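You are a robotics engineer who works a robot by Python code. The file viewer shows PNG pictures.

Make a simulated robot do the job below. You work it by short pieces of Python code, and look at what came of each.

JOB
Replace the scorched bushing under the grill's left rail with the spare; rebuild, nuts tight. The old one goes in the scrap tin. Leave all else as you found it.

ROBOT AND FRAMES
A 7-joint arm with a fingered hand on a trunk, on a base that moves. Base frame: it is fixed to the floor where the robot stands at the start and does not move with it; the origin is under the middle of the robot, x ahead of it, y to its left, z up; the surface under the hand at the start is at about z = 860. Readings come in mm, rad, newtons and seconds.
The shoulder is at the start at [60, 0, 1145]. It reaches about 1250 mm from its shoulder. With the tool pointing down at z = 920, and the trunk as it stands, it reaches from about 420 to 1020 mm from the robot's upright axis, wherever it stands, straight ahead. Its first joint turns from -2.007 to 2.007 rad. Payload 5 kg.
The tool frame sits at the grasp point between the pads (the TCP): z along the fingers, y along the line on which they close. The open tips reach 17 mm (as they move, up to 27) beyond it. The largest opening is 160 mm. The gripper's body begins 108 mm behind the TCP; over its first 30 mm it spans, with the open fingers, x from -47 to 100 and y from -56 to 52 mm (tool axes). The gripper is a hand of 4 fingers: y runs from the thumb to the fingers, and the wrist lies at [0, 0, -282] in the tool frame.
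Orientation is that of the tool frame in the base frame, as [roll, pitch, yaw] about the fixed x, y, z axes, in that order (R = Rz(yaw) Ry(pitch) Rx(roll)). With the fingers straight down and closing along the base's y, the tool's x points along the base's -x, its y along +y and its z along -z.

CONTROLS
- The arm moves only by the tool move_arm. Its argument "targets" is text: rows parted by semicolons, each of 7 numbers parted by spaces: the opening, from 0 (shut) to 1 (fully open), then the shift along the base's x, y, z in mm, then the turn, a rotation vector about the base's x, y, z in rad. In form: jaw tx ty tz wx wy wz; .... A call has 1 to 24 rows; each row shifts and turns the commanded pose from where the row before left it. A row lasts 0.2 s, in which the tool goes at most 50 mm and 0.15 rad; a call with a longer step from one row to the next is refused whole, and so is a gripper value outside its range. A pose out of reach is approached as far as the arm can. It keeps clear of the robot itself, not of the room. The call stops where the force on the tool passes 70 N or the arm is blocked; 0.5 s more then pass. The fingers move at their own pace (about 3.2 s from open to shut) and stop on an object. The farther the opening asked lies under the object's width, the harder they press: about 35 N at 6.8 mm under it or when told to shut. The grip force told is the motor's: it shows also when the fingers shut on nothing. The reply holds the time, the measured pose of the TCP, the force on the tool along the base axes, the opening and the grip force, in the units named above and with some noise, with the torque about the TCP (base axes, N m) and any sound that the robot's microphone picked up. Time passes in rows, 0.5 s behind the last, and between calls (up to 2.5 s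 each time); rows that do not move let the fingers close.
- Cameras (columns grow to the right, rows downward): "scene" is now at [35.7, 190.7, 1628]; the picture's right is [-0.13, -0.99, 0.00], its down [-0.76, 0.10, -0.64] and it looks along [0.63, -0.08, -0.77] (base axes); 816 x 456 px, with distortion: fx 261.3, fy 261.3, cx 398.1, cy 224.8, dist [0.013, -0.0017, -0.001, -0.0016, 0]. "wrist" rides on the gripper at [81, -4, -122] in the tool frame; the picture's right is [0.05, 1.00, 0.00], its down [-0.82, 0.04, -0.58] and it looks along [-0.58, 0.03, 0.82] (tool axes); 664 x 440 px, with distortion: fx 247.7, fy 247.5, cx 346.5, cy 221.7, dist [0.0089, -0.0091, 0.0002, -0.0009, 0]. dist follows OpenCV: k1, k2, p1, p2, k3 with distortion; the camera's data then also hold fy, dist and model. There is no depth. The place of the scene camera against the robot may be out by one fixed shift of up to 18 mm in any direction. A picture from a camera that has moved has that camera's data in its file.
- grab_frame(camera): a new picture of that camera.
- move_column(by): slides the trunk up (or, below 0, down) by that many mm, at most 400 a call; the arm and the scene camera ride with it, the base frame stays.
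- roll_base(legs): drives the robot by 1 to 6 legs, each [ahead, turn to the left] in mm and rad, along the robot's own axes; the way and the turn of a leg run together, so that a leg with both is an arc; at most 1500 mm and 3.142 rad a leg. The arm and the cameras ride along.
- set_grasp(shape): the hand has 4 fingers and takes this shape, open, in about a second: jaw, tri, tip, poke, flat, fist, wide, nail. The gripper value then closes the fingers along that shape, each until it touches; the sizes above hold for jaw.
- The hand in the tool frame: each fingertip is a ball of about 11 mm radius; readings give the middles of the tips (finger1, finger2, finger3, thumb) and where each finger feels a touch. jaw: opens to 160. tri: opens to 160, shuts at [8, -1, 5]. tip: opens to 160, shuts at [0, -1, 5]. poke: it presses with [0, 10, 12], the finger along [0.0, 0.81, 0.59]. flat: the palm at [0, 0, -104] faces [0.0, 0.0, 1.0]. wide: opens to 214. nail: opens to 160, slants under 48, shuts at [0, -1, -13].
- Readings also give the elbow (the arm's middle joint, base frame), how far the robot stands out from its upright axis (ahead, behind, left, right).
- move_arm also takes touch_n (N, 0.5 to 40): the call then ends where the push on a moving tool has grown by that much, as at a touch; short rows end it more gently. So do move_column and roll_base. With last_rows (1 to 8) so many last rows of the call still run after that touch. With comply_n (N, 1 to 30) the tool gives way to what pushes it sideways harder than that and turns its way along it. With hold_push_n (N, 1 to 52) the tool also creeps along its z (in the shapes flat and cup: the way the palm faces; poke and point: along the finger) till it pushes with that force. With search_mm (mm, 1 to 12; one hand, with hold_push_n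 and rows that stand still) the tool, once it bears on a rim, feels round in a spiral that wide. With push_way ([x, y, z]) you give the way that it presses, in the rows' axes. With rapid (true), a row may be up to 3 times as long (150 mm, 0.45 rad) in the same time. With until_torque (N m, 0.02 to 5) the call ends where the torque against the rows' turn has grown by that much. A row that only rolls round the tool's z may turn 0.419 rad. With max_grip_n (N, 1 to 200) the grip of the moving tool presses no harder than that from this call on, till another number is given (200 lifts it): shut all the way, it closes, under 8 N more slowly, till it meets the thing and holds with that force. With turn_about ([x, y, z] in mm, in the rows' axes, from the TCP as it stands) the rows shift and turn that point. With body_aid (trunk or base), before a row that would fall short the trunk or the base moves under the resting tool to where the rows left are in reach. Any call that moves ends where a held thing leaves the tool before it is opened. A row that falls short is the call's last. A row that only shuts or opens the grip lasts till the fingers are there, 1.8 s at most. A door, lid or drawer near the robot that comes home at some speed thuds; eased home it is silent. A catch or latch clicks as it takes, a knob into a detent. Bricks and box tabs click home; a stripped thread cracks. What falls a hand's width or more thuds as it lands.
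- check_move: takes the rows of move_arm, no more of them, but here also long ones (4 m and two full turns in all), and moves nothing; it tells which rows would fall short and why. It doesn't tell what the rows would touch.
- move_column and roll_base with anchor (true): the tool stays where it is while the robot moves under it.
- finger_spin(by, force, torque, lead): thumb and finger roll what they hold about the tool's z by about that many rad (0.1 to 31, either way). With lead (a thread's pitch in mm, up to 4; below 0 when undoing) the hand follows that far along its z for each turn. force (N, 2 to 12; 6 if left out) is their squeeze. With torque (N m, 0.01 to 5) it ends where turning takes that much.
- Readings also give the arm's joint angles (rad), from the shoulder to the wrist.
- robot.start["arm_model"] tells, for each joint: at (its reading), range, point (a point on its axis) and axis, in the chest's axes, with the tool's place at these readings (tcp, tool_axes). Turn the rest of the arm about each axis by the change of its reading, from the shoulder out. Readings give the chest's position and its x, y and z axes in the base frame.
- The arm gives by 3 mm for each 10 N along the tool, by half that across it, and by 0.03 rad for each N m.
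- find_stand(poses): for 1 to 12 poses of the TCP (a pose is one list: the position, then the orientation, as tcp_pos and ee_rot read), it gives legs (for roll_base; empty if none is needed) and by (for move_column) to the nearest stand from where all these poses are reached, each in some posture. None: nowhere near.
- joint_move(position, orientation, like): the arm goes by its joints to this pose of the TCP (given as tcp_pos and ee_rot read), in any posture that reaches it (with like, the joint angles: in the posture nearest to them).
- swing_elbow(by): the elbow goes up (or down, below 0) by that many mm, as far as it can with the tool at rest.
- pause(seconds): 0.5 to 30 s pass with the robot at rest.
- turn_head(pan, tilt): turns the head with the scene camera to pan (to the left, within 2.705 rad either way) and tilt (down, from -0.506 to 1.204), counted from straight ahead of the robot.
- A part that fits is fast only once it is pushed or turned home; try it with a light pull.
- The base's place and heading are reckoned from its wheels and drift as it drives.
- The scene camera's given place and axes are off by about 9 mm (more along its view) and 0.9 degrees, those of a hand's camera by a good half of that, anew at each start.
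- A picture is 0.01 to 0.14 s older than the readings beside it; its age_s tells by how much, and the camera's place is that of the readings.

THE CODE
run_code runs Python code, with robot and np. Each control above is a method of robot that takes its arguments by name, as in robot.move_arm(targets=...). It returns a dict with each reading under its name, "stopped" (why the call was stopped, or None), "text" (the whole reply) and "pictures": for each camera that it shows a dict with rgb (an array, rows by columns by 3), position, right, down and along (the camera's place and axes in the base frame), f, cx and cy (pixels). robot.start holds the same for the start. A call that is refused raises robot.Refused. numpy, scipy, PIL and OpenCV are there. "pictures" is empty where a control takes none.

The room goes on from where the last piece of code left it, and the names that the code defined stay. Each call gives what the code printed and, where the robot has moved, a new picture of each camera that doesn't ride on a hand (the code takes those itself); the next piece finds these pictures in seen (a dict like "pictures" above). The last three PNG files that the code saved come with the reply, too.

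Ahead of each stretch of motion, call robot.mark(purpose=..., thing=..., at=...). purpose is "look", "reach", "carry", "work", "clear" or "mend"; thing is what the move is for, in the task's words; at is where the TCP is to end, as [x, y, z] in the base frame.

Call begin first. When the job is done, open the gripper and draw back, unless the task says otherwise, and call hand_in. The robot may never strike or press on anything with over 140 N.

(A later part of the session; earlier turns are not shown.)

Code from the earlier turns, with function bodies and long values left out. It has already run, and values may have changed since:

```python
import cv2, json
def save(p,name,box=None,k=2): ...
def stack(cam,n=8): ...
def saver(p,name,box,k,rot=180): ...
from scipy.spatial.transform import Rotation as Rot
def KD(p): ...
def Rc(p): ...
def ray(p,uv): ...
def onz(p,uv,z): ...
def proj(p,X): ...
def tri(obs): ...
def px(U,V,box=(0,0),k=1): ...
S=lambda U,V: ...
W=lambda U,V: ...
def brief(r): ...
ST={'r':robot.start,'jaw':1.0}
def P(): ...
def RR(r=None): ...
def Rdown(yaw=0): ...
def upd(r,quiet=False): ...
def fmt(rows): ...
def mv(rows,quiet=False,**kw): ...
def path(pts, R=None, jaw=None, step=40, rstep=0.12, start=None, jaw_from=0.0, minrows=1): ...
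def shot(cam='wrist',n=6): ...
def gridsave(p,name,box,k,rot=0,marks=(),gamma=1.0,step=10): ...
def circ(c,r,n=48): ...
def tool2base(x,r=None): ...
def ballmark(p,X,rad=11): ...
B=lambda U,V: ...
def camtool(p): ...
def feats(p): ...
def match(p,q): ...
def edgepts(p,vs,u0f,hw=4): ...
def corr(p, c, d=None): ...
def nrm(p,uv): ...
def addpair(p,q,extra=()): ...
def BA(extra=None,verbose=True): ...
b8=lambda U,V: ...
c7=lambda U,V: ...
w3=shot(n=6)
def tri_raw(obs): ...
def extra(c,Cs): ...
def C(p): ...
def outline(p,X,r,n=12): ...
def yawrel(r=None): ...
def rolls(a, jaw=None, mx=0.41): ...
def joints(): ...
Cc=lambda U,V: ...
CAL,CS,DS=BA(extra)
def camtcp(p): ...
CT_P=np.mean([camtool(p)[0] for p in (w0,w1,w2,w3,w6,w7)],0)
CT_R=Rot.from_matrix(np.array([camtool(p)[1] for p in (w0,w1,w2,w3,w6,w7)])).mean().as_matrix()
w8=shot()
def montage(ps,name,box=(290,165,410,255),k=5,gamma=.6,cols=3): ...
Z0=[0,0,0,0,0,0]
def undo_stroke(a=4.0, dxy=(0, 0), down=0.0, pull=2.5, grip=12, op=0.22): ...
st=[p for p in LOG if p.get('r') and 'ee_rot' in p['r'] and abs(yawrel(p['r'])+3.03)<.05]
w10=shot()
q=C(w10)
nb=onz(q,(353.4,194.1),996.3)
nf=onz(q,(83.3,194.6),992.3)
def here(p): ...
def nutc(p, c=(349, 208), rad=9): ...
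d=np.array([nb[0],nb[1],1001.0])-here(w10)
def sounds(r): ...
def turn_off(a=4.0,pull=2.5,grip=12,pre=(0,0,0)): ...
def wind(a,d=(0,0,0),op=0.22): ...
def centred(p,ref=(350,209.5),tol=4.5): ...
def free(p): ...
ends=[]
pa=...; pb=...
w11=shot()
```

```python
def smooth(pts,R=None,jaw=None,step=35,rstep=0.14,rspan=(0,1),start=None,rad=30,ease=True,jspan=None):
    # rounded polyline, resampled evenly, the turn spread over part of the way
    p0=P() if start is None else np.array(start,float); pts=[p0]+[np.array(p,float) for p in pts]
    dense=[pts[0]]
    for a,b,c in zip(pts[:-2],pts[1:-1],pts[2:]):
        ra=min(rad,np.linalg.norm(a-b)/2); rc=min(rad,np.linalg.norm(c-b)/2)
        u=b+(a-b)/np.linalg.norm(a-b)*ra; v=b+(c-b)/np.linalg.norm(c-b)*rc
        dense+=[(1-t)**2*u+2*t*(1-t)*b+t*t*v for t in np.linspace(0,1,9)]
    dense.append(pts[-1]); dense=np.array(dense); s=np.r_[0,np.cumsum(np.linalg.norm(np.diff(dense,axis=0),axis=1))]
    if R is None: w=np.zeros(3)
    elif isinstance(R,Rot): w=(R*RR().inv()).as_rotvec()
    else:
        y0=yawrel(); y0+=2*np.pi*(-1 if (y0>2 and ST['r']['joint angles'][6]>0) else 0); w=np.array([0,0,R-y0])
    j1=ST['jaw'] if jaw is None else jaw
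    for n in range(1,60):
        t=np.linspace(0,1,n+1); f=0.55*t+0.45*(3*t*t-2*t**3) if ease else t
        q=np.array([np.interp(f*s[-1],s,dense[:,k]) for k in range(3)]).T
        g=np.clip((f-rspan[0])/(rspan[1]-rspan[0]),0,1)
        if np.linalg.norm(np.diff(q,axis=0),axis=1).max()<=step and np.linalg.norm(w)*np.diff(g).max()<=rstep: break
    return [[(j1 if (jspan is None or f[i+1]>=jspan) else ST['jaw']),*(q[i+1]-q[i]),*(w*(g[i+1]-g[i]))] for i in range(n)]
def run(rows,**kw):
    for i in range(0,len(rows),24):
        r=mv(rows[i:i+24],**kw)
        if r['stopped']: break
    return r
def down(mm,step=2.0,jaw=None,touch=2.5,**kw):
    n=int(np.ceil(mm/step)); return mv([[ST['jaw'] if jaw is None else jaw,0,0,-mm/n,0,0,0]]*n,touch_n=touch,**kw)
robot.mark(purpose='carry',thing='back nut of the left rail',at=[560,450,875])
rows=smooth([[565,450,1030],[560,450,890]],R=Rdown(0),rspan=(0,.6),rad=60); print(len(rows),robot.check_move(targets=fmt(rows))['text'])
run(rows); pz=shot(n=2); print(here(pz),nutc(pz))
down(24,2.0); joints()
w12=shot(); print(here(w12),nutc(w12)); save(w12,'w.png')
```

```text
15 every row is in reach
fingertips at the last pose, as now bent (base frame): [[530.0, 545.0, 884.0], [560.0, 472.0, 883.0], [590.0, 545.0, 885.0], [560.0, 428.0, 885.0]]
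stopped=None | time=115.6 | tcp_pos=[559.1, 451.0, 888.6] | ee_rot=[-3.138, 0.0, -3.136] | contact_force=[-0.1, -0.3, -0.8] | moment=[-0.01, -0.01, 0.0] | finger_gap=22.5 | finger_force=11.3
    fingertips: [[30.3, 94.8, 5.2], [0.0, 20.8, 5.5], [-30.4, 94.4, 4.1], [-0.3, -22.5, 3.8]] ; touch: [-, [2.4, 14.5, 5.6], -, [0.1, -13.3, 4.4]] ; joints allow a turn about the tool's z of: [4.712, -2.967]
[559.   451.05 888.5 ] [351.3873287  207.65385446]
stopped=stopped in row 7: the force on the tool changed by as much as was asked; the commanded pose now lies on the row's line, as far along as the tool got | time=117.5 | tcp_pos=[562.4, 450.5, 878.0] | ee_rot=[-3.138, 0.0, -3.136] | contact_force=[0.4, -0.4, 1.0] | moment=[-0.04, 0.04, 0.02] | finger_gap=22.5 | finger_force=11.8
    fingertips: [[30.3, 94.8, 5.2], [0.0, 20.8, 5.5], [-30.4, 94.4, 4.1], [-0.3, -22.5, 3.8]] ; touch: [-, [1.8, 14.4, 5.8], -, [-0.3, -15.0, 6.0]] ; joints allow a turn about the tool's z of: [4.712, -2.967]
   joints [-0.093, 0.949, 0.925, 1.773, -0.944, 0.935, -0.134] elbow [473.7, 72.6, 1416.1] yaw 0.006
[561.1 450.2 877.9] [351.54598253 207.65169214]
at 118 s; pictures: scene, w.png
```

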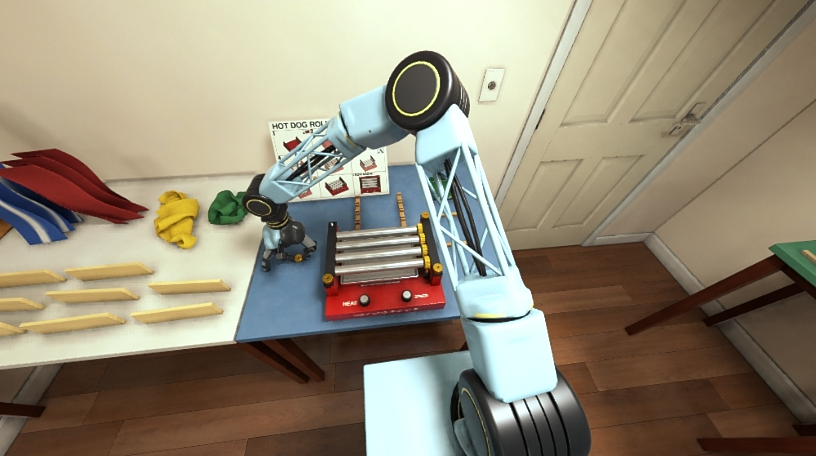

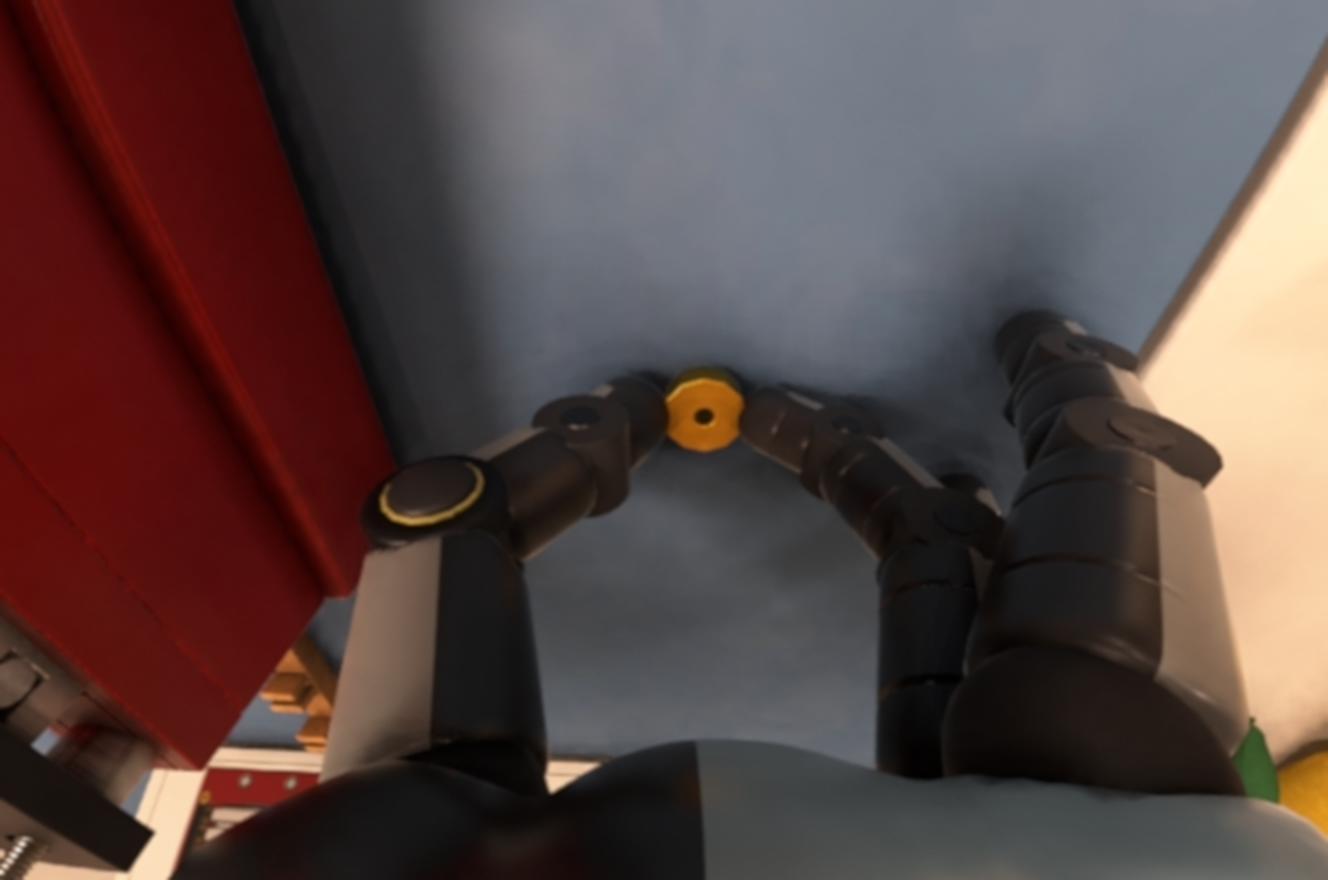

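```python
PARK={'BL':here(w12)}
robot.mark(purpose='clear',thing='back nut of the left rail',at=[561,450,900])
mv([[0.25,*Z0],[0.25,0,0,8,0,0,0],[0.25,0,0,14,0,0,0]],quiet=True)
w13=shot(n=3); print(here(w13),nutc(w13,(350,195)),onz(C(w13),nutc(w13,(350,195)),871).round(1))
robot.mark(purpose='reach',thing='front nut of the left rail',at=[406.8,323.8,1018])
rows=smooth([[530,445,1035],[406.8,323.8,1035],[406.8,323.8,1016]],R=Rdown(-0.5),rspan=(.35,1),rad=50); print(len(rows),robot.check_move(targets=fmt(rows))['text'])
run(rows); joints()
w14=shot(); print(here(w14),nutc(w14,(350,195)),onz(C(w14),nutc(w14,(350,195)),992.3).round(1))
gridsave(w12,'a.png',(0,300,110,440),8,gamma=.6); montage([w13,w14],'b.png',box=(300,160,400,240),k=7); 
```

```text
[561.   452.25 899.4 ] [351.45891892 190.13390534] [560.4 453.4 871. ]
11 every row is in reach
fingertips at the last pose, as now bent (base frame): [[440.0, 445.0, 1032.0], [420.0, 346.0, 1012.0], [492.0, 416.0, 1032.0], [391.0, 295.0, 1013.0]]
stopped=None | time=122.3 | tcp_pos=[406.6, 320.3, 1017.4] | ee_rot=[3.139, -0.004, 2.642] | contact_force=[-0.7, 0.0, -0.4] | moment=[-0.04, -0.03, -0.01] | finger_gap=40.1 | finger_force=0.0
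    fingertips: [[29.3, 124.8, -13.3], [-0.3, 30.1, 6.2], [-30.1, 124.1, -13.9], [0.7, -31.5, 4.4]] ; joints allow a turn about the tool's z of: [3.142, -3.84]
   joints [0.262, 0.433, 1.176, 2.244, -0.564, 0.803, 0.223] elbow [290.5, -17.7, 1591.0] yaw -0.5
[ 405.2   320.35 1017.65] [353.02200635 190.55670782] [403.  323.6 992.3]
at 122 s; pictures: scene, a.png, b.png
```

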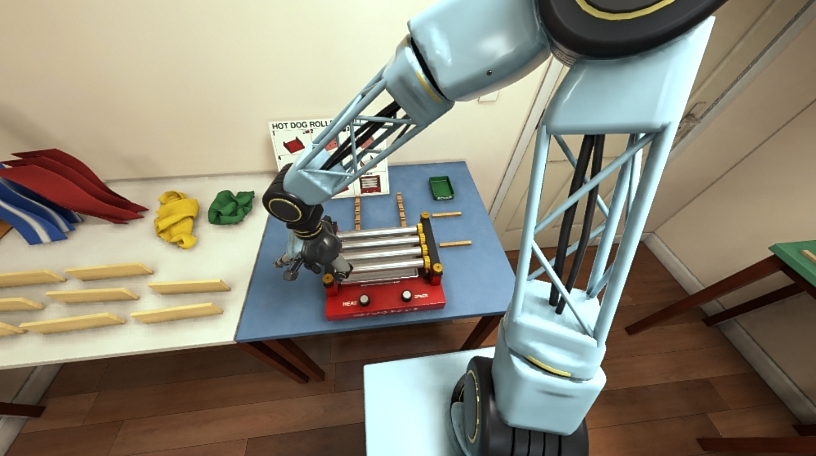

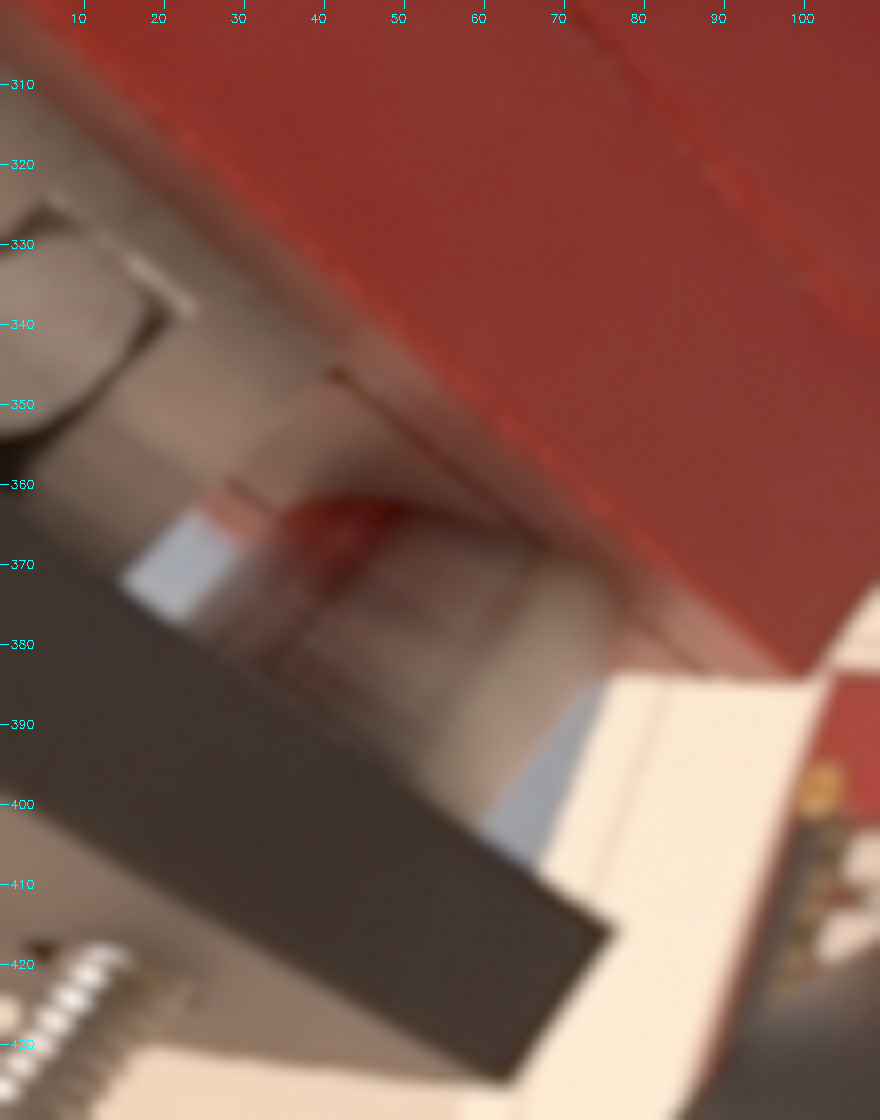

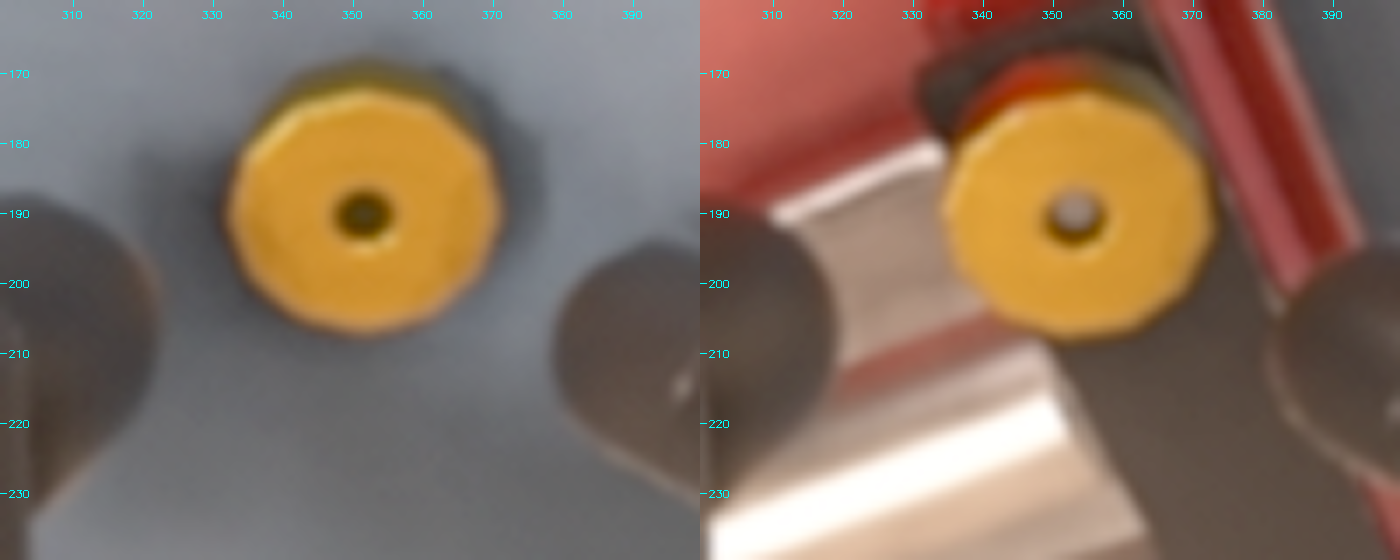

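```python
def rel(p,uv,z,tcpz=None):
    # base-frame vector from the TCP to the point seen at uv that lies at height z
    q=corr(p,CAL); t=np.array(p['position'])-(Rc(p).T@CT_R.T)@CT_P
    hz=here(p)[2] if tcpz is None else tcpz
    return onz(q,uv,t[2]+(z-hz))-t
v=rel(w14,nutc(w14,(353,191)),992.3); print(v)
robot.mark(purpose='reach',thing='front nut of the left rail',at=[403.2,323.6,996])
d=v+[0,0,996-992.3]
mv([[0.25,d[0],d[1],-6,0,0,0.1]]+[[0.25,0,0,(d[2]+6)/3,0,0,0]]*3,touch_n=4)
pa=shot(n=3); print(here(pa),nutc(pa),rel(pa,nutc(pa),992.3))
montage([pa],'a.png',box=(300,165,400,250),k=7)
```

```text
[ -0.95850234   3.28122834 -25.35      ]
stopped=None | time=123.7 | tcp_pos=[405.1, 324.2, 995.8] | ee_rot=[-3.141, -0.004, 2.737] | contact_force=[0.0, 0.5, -0.4] | moment=[0.0, -0.01, -0.01] | finger_gap=40.1 | finger_force=0.0
    fingertips: [[29.3, 124.8, -13.3], [-0.3, 30.1, 6.2], [-30.1, 124.1, -13.9], [0.7, -31.5, 4.4]] ; joints allow a turn about the tool's z of: [3.316, -3.665]
[404.7 324.6 995.7] [349.0659076  210.03831119] [-0.28973711 -0.15037006 -3.4       ]
at 124 s; pictures: scene, a.png
```

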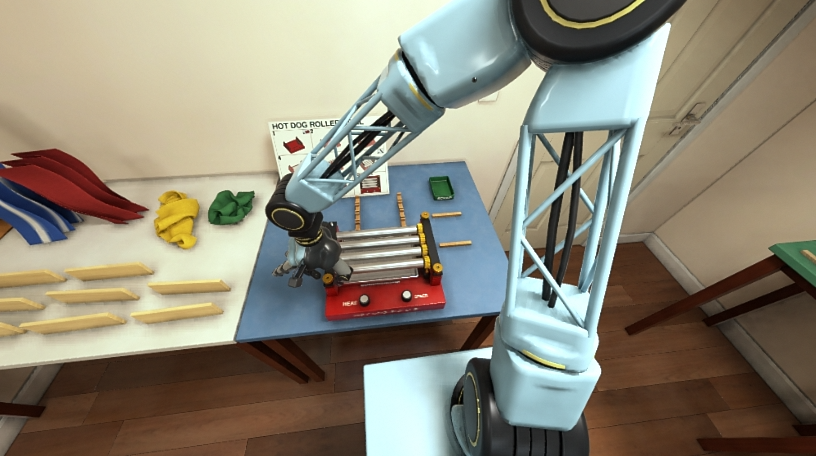

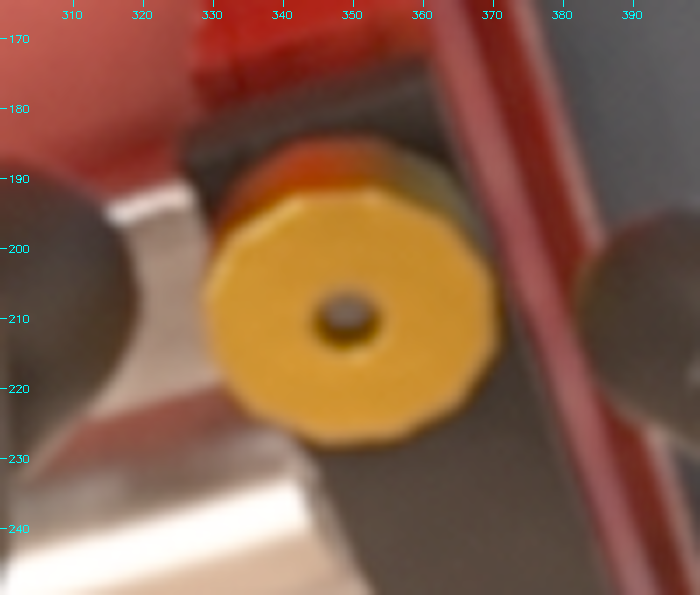

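```python
robot.mark(purpose='work',thing='front nut of the left rail',at=[404.6,324.4,996])
r=mv([[0,*Z0]]*3,max_grip_n=18); pb=shot(n=2); ps=[pb]
for i in range(6):
    left=0.45-yawrel(); n=int(np.ceil(left/0.06))
    r=mv([[0,0,0,0,0,0,left/n]]*n,until_torque=0.08,quiet=True); ps.append(shot(n=2))
    print(round(yawrel(),3),r['moment'],r['contact_force'],r['finger_gap'],r['stopped'],sounds(r))
    if not r['stopped'] or 0.45-yawrel()<0.05: break
montage(ps,'a.png',box=(315,170,385,240),k=6,cols=4)
```

```text
stopped=None | time=125.6 | tcp_pos=[405.2, 324.0, 995.3] | ee_rot=[-3.141, -0.004, 2.737] | contact_force=[-1.0, -1.3, 0.7] | moment=[-0.02, 0.01, 0.03] | finger_gap=20.2 | finger_force=17.6
    mean force: [-0.05, -0.49, 0.24] ; fingertips: [[30.2, 109.7, -2.8], [-0.1, 19.2, 6.3], [-29.2, 108.1, -2.4], [0.2, -23.1, 4.6]] ; touch: [-, [-0.2, 10.9, 7.0], -, [0.8, -12.7, 4.0]] ; joints allow a turn about the tool's z of: [3.316, -3.665]
0.45 [0.0, 0.01, -0.05] [-4.6, -3.1, 0.5] 20.2 None []
at 129 s; pictures: scene, a.png
```

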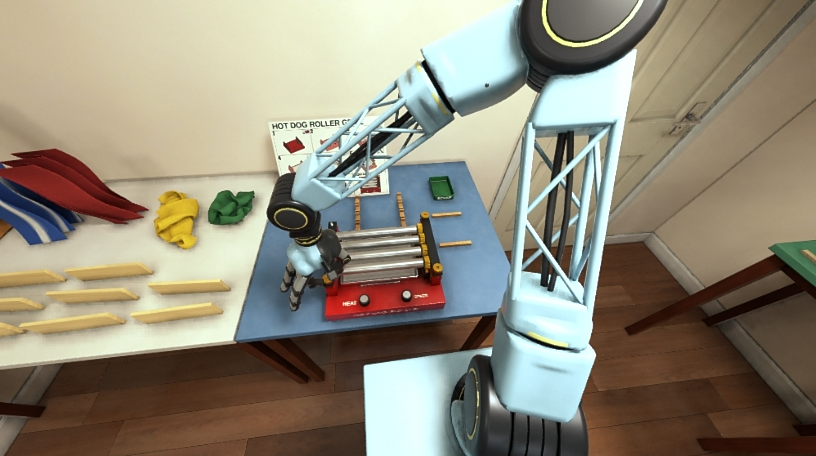

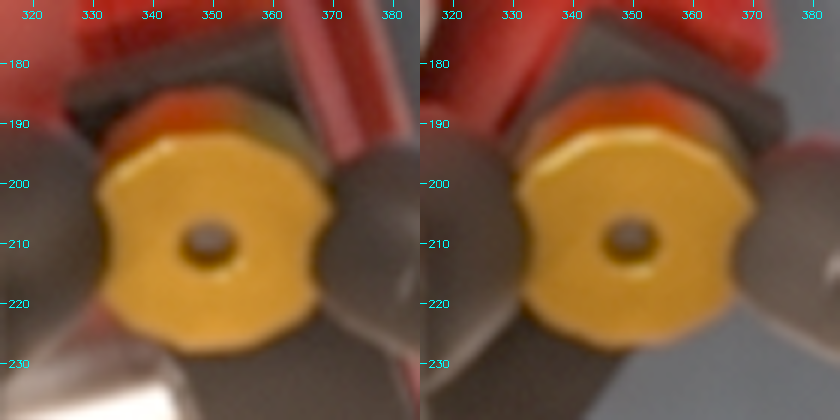

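```python
print(robot.check_move(targets=fmt([[0.22,0,0,5,0,0,0]]+rolls(-3.05,0.22)+rolls(4.6,0.22)))['text'])
r=mv([[0.22,*Z0],[0.22,-0.4,-0.3,5.0,0,0,0],[0.22,0,0,0,0,0,-0.2]]+rolls(-2.85,0.22),quiet=True); joints()
pa=shot(n=2); print(here(pa),nutc(pa),rel(pa,nutc(pa),992.4),r['contact_force'])
ps=[pa]
if centred(pa,(349,206),4):
    pb=turn_off(a=4.6,pull=0,grip=9); ps.append(pb); joints(); print(ST['r']['fingertips'])
montage(ps,'a.png',box=(315,165,385,240),k=7,cols=4,gamma=.5)
```

```text
every row is in reach
fingertips at the last pose, as now bent (base frame): [[329.0, 257.0, 997.0], [388.0, 317.0, 995.0], [299.0, 309.0, 999.0], [426.0, 335.0, 997.0]]
   joints [-0.211, 0.276, 0.604, 2.251, -0.248, 0.679, 2.025] elbow [217.8, 61.2, 1617.4] yaw -2.602
[ 404.05  324.75 1001.  ] [350.76608207 207.13190669] [-0.27657595 -1.22863154 -8.6       ] [0.3, 0.2, -0.3]
  turned: yaw 2.01 at [ 404.3  325.  1002. ] f [-2.5, -3.9, 2.3] Mz -0.02 gap 20.2 9.3 nut [352.1 205.8] stop None []
   joints [0.379, 0.948, 1.559, 2.25, -1.068, 1.189, -1.806] elbow [456.0, -110.5, 1440.5] yaw 2.007
[[30.1, 94.9, 5.6], [-0.3, 20.9, 6.5], [-29.5, 96.2, 5.3], [0.2, -22.3, 3.8]]
at 138 s; pictures: scene, a.png
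```

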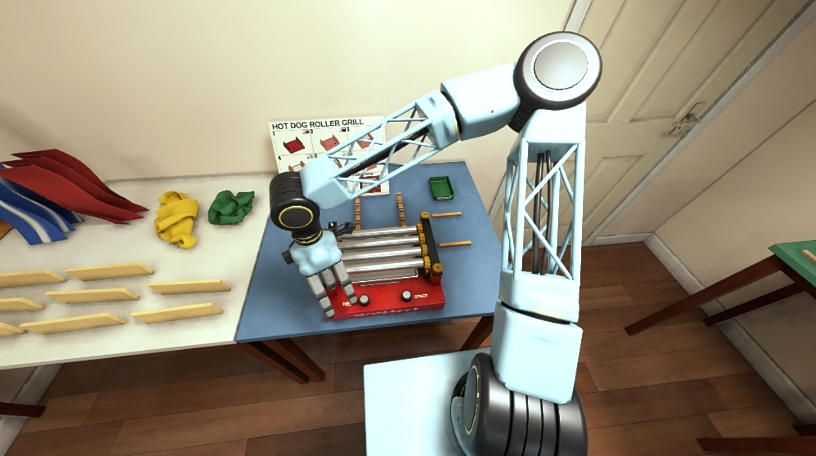

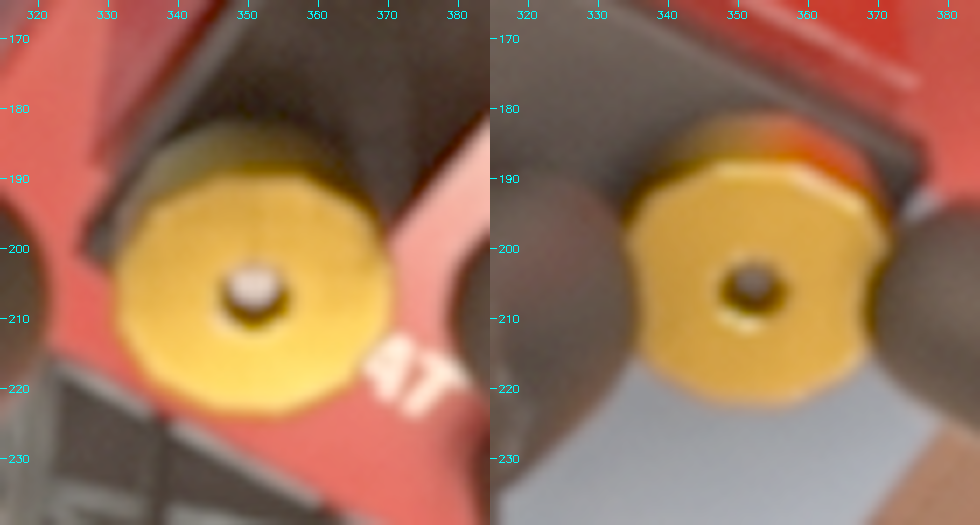

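```python
def runoff(pb,done,a,zt=1001.0,grip=9,zs=None,maxn=7):
    ps=[]; zs=zs or zt; pulled=0
    for i in range(maxn):
        f=np.array(pb['r'].get('mean force',pb['r']['contact_force']))
        d=np.r_[np.clip(0.1*f[:2],-.6,.6),np.clip(0.5*(zt-zs),-0.7,1.5)-pulled]
        pa=wind(-a,d); ps.append(pa); zs=here(pa)[2]
        if not centred(pa,(350,208),5): print('not centred'); return ps,False
        done+=a; pulled=2.5 if done>22.5 else 0
        pb=turn_off(a=a,pull=pulled,grip=grip if not pulled else 12); ps.append(pb); print('   total',round(done,1))
        if pb['r']['stopped'] or pb['r']['finger_gap']<15: return ps,False
        if pulled and free(pb): return ps,True
    return ps,False
ps,ok=runoff(pb,5.45,4.6); print(ok)
montage(ps,'a.png',box=(315,165,385,240),k=4,cols=4,gamma=.5)
```

```text
wound: yaw -2.60 j7 2.037 at [ 404.6  325.  1000.4] f [0.2, -1.5, -0.9] nut [351.9 209. ] stop None []
  turned: yaw 2.01 at [ 405.5  324.2 1001. ] f [0.0, -3.6, 0.2] Mz -0.03 gap 20.3 9.1 nut [352.6 207.7] stop None []
   total 10.1
  wound: yaw -2.61 j7 2.039 at [ 404.6  324.9 1001.6] f [-0.4, -0.1, 0.3] nut [351.4 209.1] stop None []
  turned: yaw 2.00 at [ 405.2  324.1 1002.2] f [-2.9, -3.1, 2.1] Mz -0.03 gap 21.8 8.6 nut [352.  208.2] stop None []
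   total 14.7
  wound: yaw -2.60 j7 2.033 at [ 404.   324.4 1001.1] f [0.4, -0.8, -0.2] nut [351. 209.] stop None []
  turned: yaw 2.00 at [ 404.8  323.5 1001.4] f [0.2, -1.1, 2.4] Mz -0.06 gap 22.1 9.1 nut [352.  209.2] stop None []
   total 19.2
  wound: yaw -2.60 j7 2.032 at [ 404.7  324.5 1001.3] f [-1.1, 0.0, 0.6] nut [349.5 210.4] stop None []
  turned: yaw 2.01 at [ 405.   324.  1002.4] f [-0.17, -3.71, -2.6] Mz -0.01 gap 20.5 11.8 nut [352.2 209.5] stop None []
   total 23.9
  wound: yaw -2.60 j7 2.032 at [ 404.   324.  1000.3] f [0.6, 0.0, 0.8] nut [350.8 210.7] stop None []
  turned: yaw 2.00 at [ 405.4  323.1 1002.4] f [-0.23, -0.55, 0.06] Mz -0.02 gap 21.4 12.1 nut [351.6 211.4] stop None []
   total 28.5
True
at 181 s; pictures: scene, a.png
```

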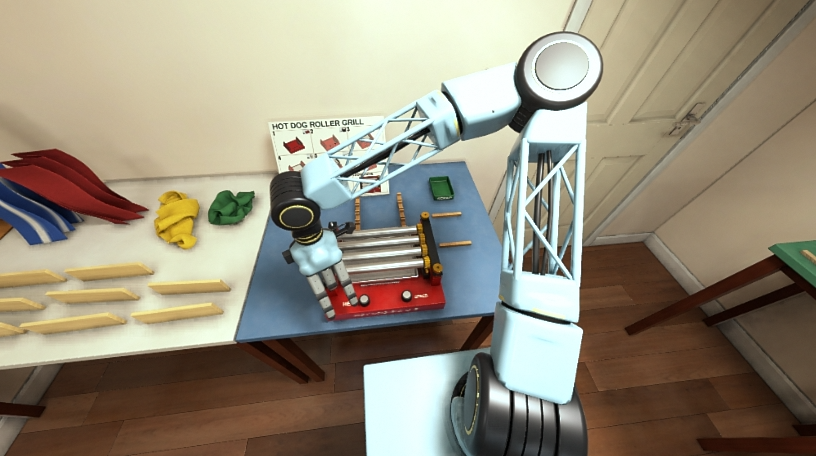

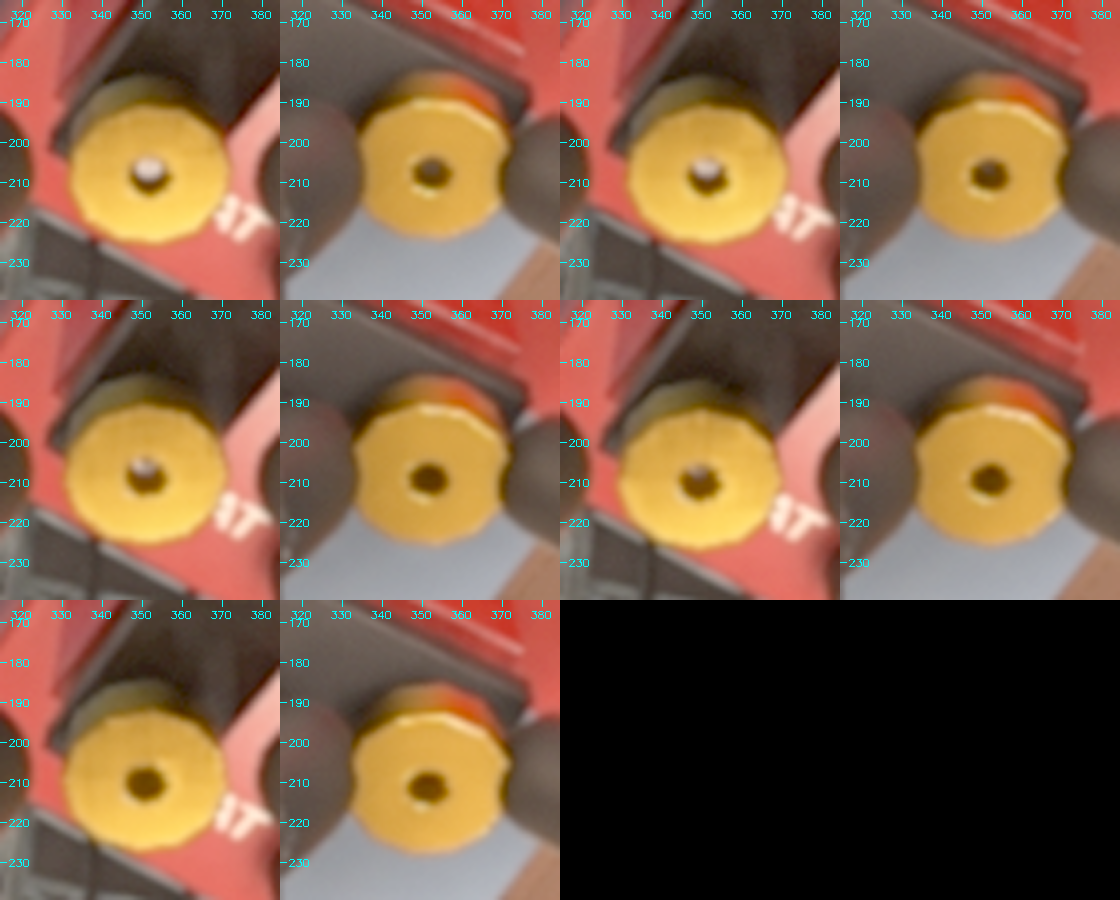

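```python
robot.mark(purpose='carry',thing='front nut of the left rail',at=[480,450,878])
r=mv([[0,0,0,3,0,0,0]]*2+[[0,0,0,10,0,0,0]],touch_n=5,quiet=True); print(r['stopped'],r['contact_force'],r['finger_gap'])
if not r['stopped']:
    rows=smooth([[404,324,1035],[475,450,1035],[480,450,885]],R=0.0,rspan=(0.03,.68),rad=50,rstep=0.149); print(len(rows),robot.check_move(targets=fmt(rows))['text'])
    run(rows); pz=shot(n=2); print(here(pz),nutc(pz))
    down(12,2.0); pz=shot(n=3); print(here(pz),nutc(pz)); PARK['FL']=here(pz)
    save(pz,'w.png')
```

```text
None [0.1, 0.0, -0.6] 21.3
Traceback (most recent call last):
  File "code40", line 5, in <module>
    rows=smooth([[404,324,1035],[475,450,1035],[480,450,885]],R=0.0,rspan=(0.03,.68),rad=50,rstep=0.149); print(len(rows),robot.check_move(targets=fmt(rows))['text'])
                                                                                                                          ~~~~~~~~~~~~~~~~^^^^^^^^^^^^^^^^^^^
Refused: the rows must be a list of 1 to 24 entries
at 182 s; pictures: scene
```

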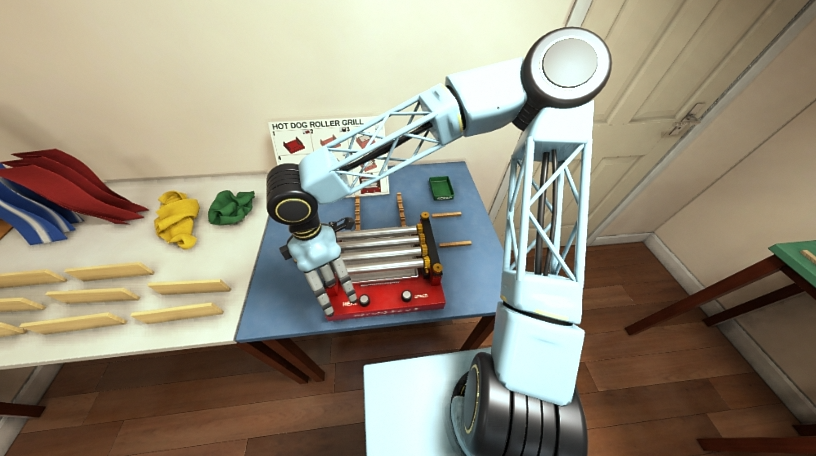

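```python
def yawabs():
    y=yawrel(); j=ST['r']['joint angles'][6]
    if y>1.5 and j>1.0: y-=2*np.pi
    if y<-1.5 and j<-1.5: y+=2*np.pi
    return y
def smooth(pts,R=None,jaw=None,step=38,rstep=0.145,rspan=(0,1),start=None,rad=30,slow=(25,25),jspan=None):
    p0=P() if start is None else np.array(start,float); pts=[p0]+[np.array(p,float) for p in pts]
    dense=[pts[0]]
    for a,b,c in zip(pts[:-2],pts[1:-1],pts[2:]):
        ra=min(rad,np.linalg.norm(a-b)/2); rc=min(rad,np.linalg.norm(c-b)/2)
        u=b+(a-b)/np.linalg.norm(a-b)*ra; v=b+(c-b)/np.linalg.norm(c-b)*rc
        dense+=[(1-t)**2*u+2*t*(1-t)*b+t*t*v for t in np.linspace(0,1,9)]
    dense.append(pts[-1]); dense=np.array(dense); s=np.r_[0,np.cumsum(np.linalg.norm(np.diff(dense,axis=0),axis=1))]; L=s[-1]
    if R is None: w=np.zeros(3)
    elif isinstance(R,Rot): w=(R*RR().inv()).as_rotvec()
    else: w=np.array([0,0,R-yawabs()])
    f=np.linspace(0,1,801); g=np.clip((f-rspan[0])/(rspan[1]-rspan[0]),0,1); fm=(f[1:]+f[:-1])/2
    v=step*np.minimum(1,np.minimum(0.35+0.65*fm*L/(2*slow[0]),0.3+0.7*(1-fm)*L/(2*slow[1])))
    cost=np.r_[0,np.cumsum(np.maximum(np.diff(f)*L/v,np.linalg.norm(w)*np.diff(g)/rstep))]
    n=int(np.ceil(cost[-1])); ff=np.interp(np.linspace(0,cost[-1],n+1),cost,f); gg=np.interp(ff,f,g)
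    q=np.array([np.interp(ff*L,s,dense[:,k]) for k in range(3)]).T; j1=ST['jaw'] if jaw is None else jaw
    return [[(j1 if (jspan is None or ff[i+1]>=jspan) else ST['jaw']),*(q[i+1]-q[i]),*(w*(gg[i+1]-gg[i]))] for i in range(n)]
def chk(rows):
    rr=np.array(rows); 
    while len(rr)>24:
        if len(rr)%2: rr=np.vstack([rr,[rr[-1,0],*Z0]])
        rr=np.c_[rr[1::2,0],rr[0::2,1:]+rr[1::2,1:]]
    t=robot.check_move(targets=fmt(rr))['text']; print(len(rows),'rows:',t.split('\nfingertips')[0]); return t.startswith('every row')
rows=smooth([[404,324,1035],[475,450,1035],[480,450,885]],R=0.0,rspan=(0.03,.68),rad=50)
if chk(rows):
    run(rows); pz=shot(n=2); print(here(pz),nutc(pz))
    down(12,2.0); pz=shot(n=3); print(here(pz),nutc(pz)); PARK['FL']=here(pz); wFLpark=pz
    save(pz,'w.png')
```

```text
18 rows: every row is in reach
stopped=None | time=185.9 | tcp_pos=[479.9, 449.7, 886.4] | ee_rot=[-3.14, -0.005, -3.129] | contact_force=[-0.6, 0.8, 0.2] | moment=[0.02, 0.0, -0.03] | finger_gap=21.3 | finger_force=11.9
    fingertips: [[29.9, 98.5, 3.2], [0.5, 21.2, 5.5], [-29.9, 99.3, 2.7], [-0.4, -22.2, 4.2]] ; touch: [-, [-2.1, 13.7, 6.6], -, [2.4, -12.7, 4.2]] ; joints allow a turn about the tool's z of: [4.712, -3.142]
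[479.95 449.5  886.  ] [351.12321804 211.29777162]
stopped=stopped in row 5: the force on the tool changed by as much as was asked; the commanded pose now lies on the row's line, as far along as the tool got | time=187.4 | tcp_pos=[479.7, 450.0, 878.7] | ee_rot=[-3.14, -0.003, -3.129] | contact_force=[1.1, -0.6, 0.9] | moment=[-0.02, -0.04, 0.03] | finger_gap=21.4 | finger_force=12.1
    fingertips: [[29.9, 98.5, 3.2], [0.5, 21.2, 5.5], [-29.9, 99.3, 2.7], [-0.4, -22.2, 4.2]] ; touch: [-, [-1.9, 13.6, 5.8], -, [1.1, -14.4, 6.2]] ; joints allow a turn about the tool's z of: [4.712, -3.142]
[479.6 449.8 878.5] [351.30059261 211.36701331]
at 187 s; pictures: scene, w.png
```

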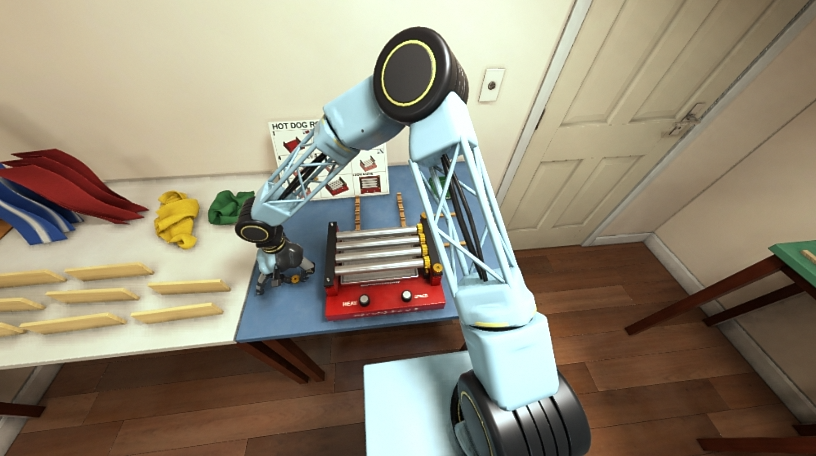

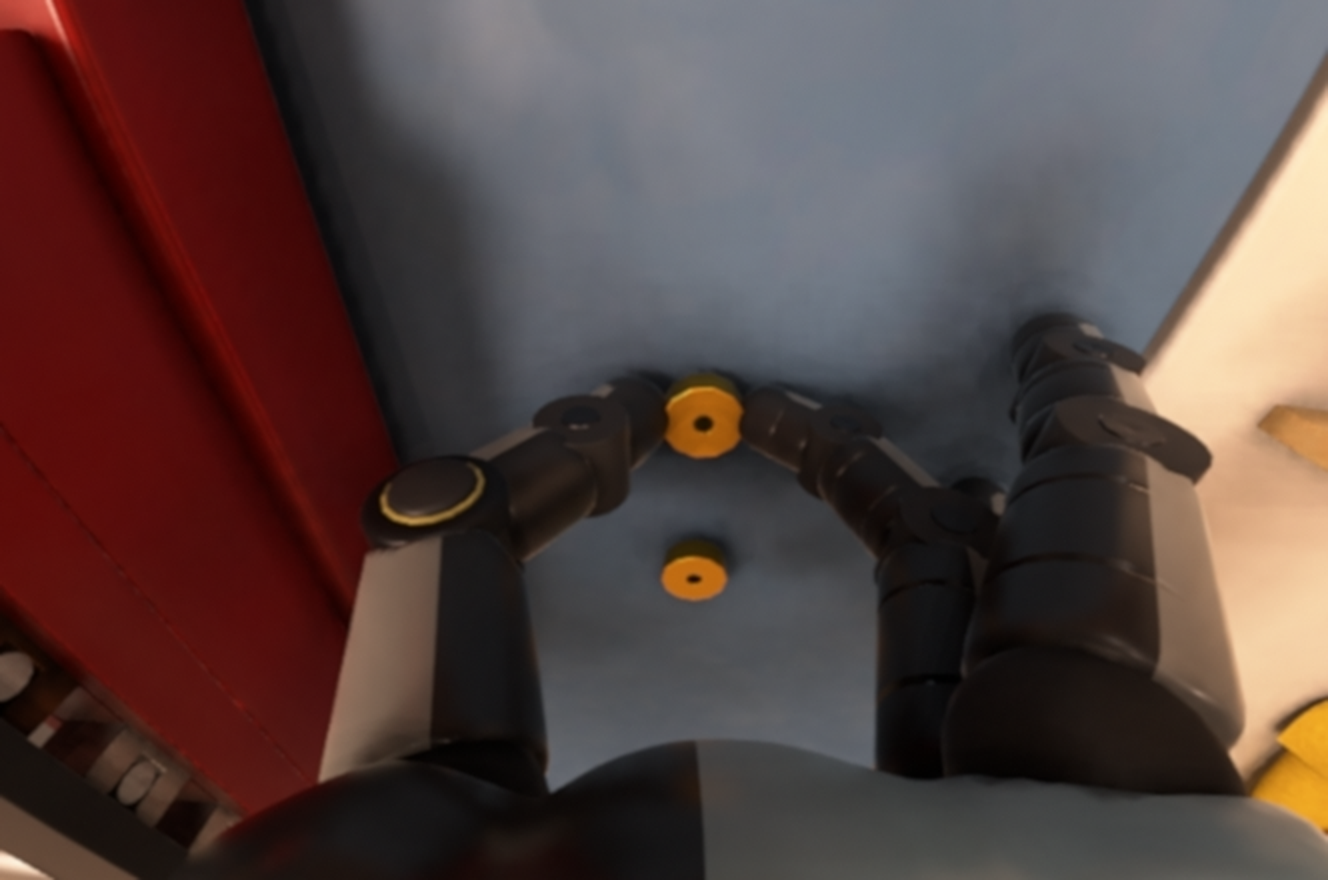

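```python
gridsave(wFLpark,'a.png',(0,290,140,440),8,gamma=.5)
robot.mark(purpose='clear',thing='front nut of the left rail',at=[480,450,960])
mv([[0.25,*Z0],[0.25,0,0,8,0,0,0],[0.25,0,0,18,0,0,0],[0.25,0,0,28,0,0,0],[0.25,0,0,28,0,0,0]],quiet=True)
w15=shot(); print(here(w15)); save(w15,'w.png'); gridsave(w15,'b.png',(0,100,260,360),5,gamma=.55)
```

```text
[480.05 447.95 960.25]
at 190 s; pictures: scene, a.png, w.png, b.png
```

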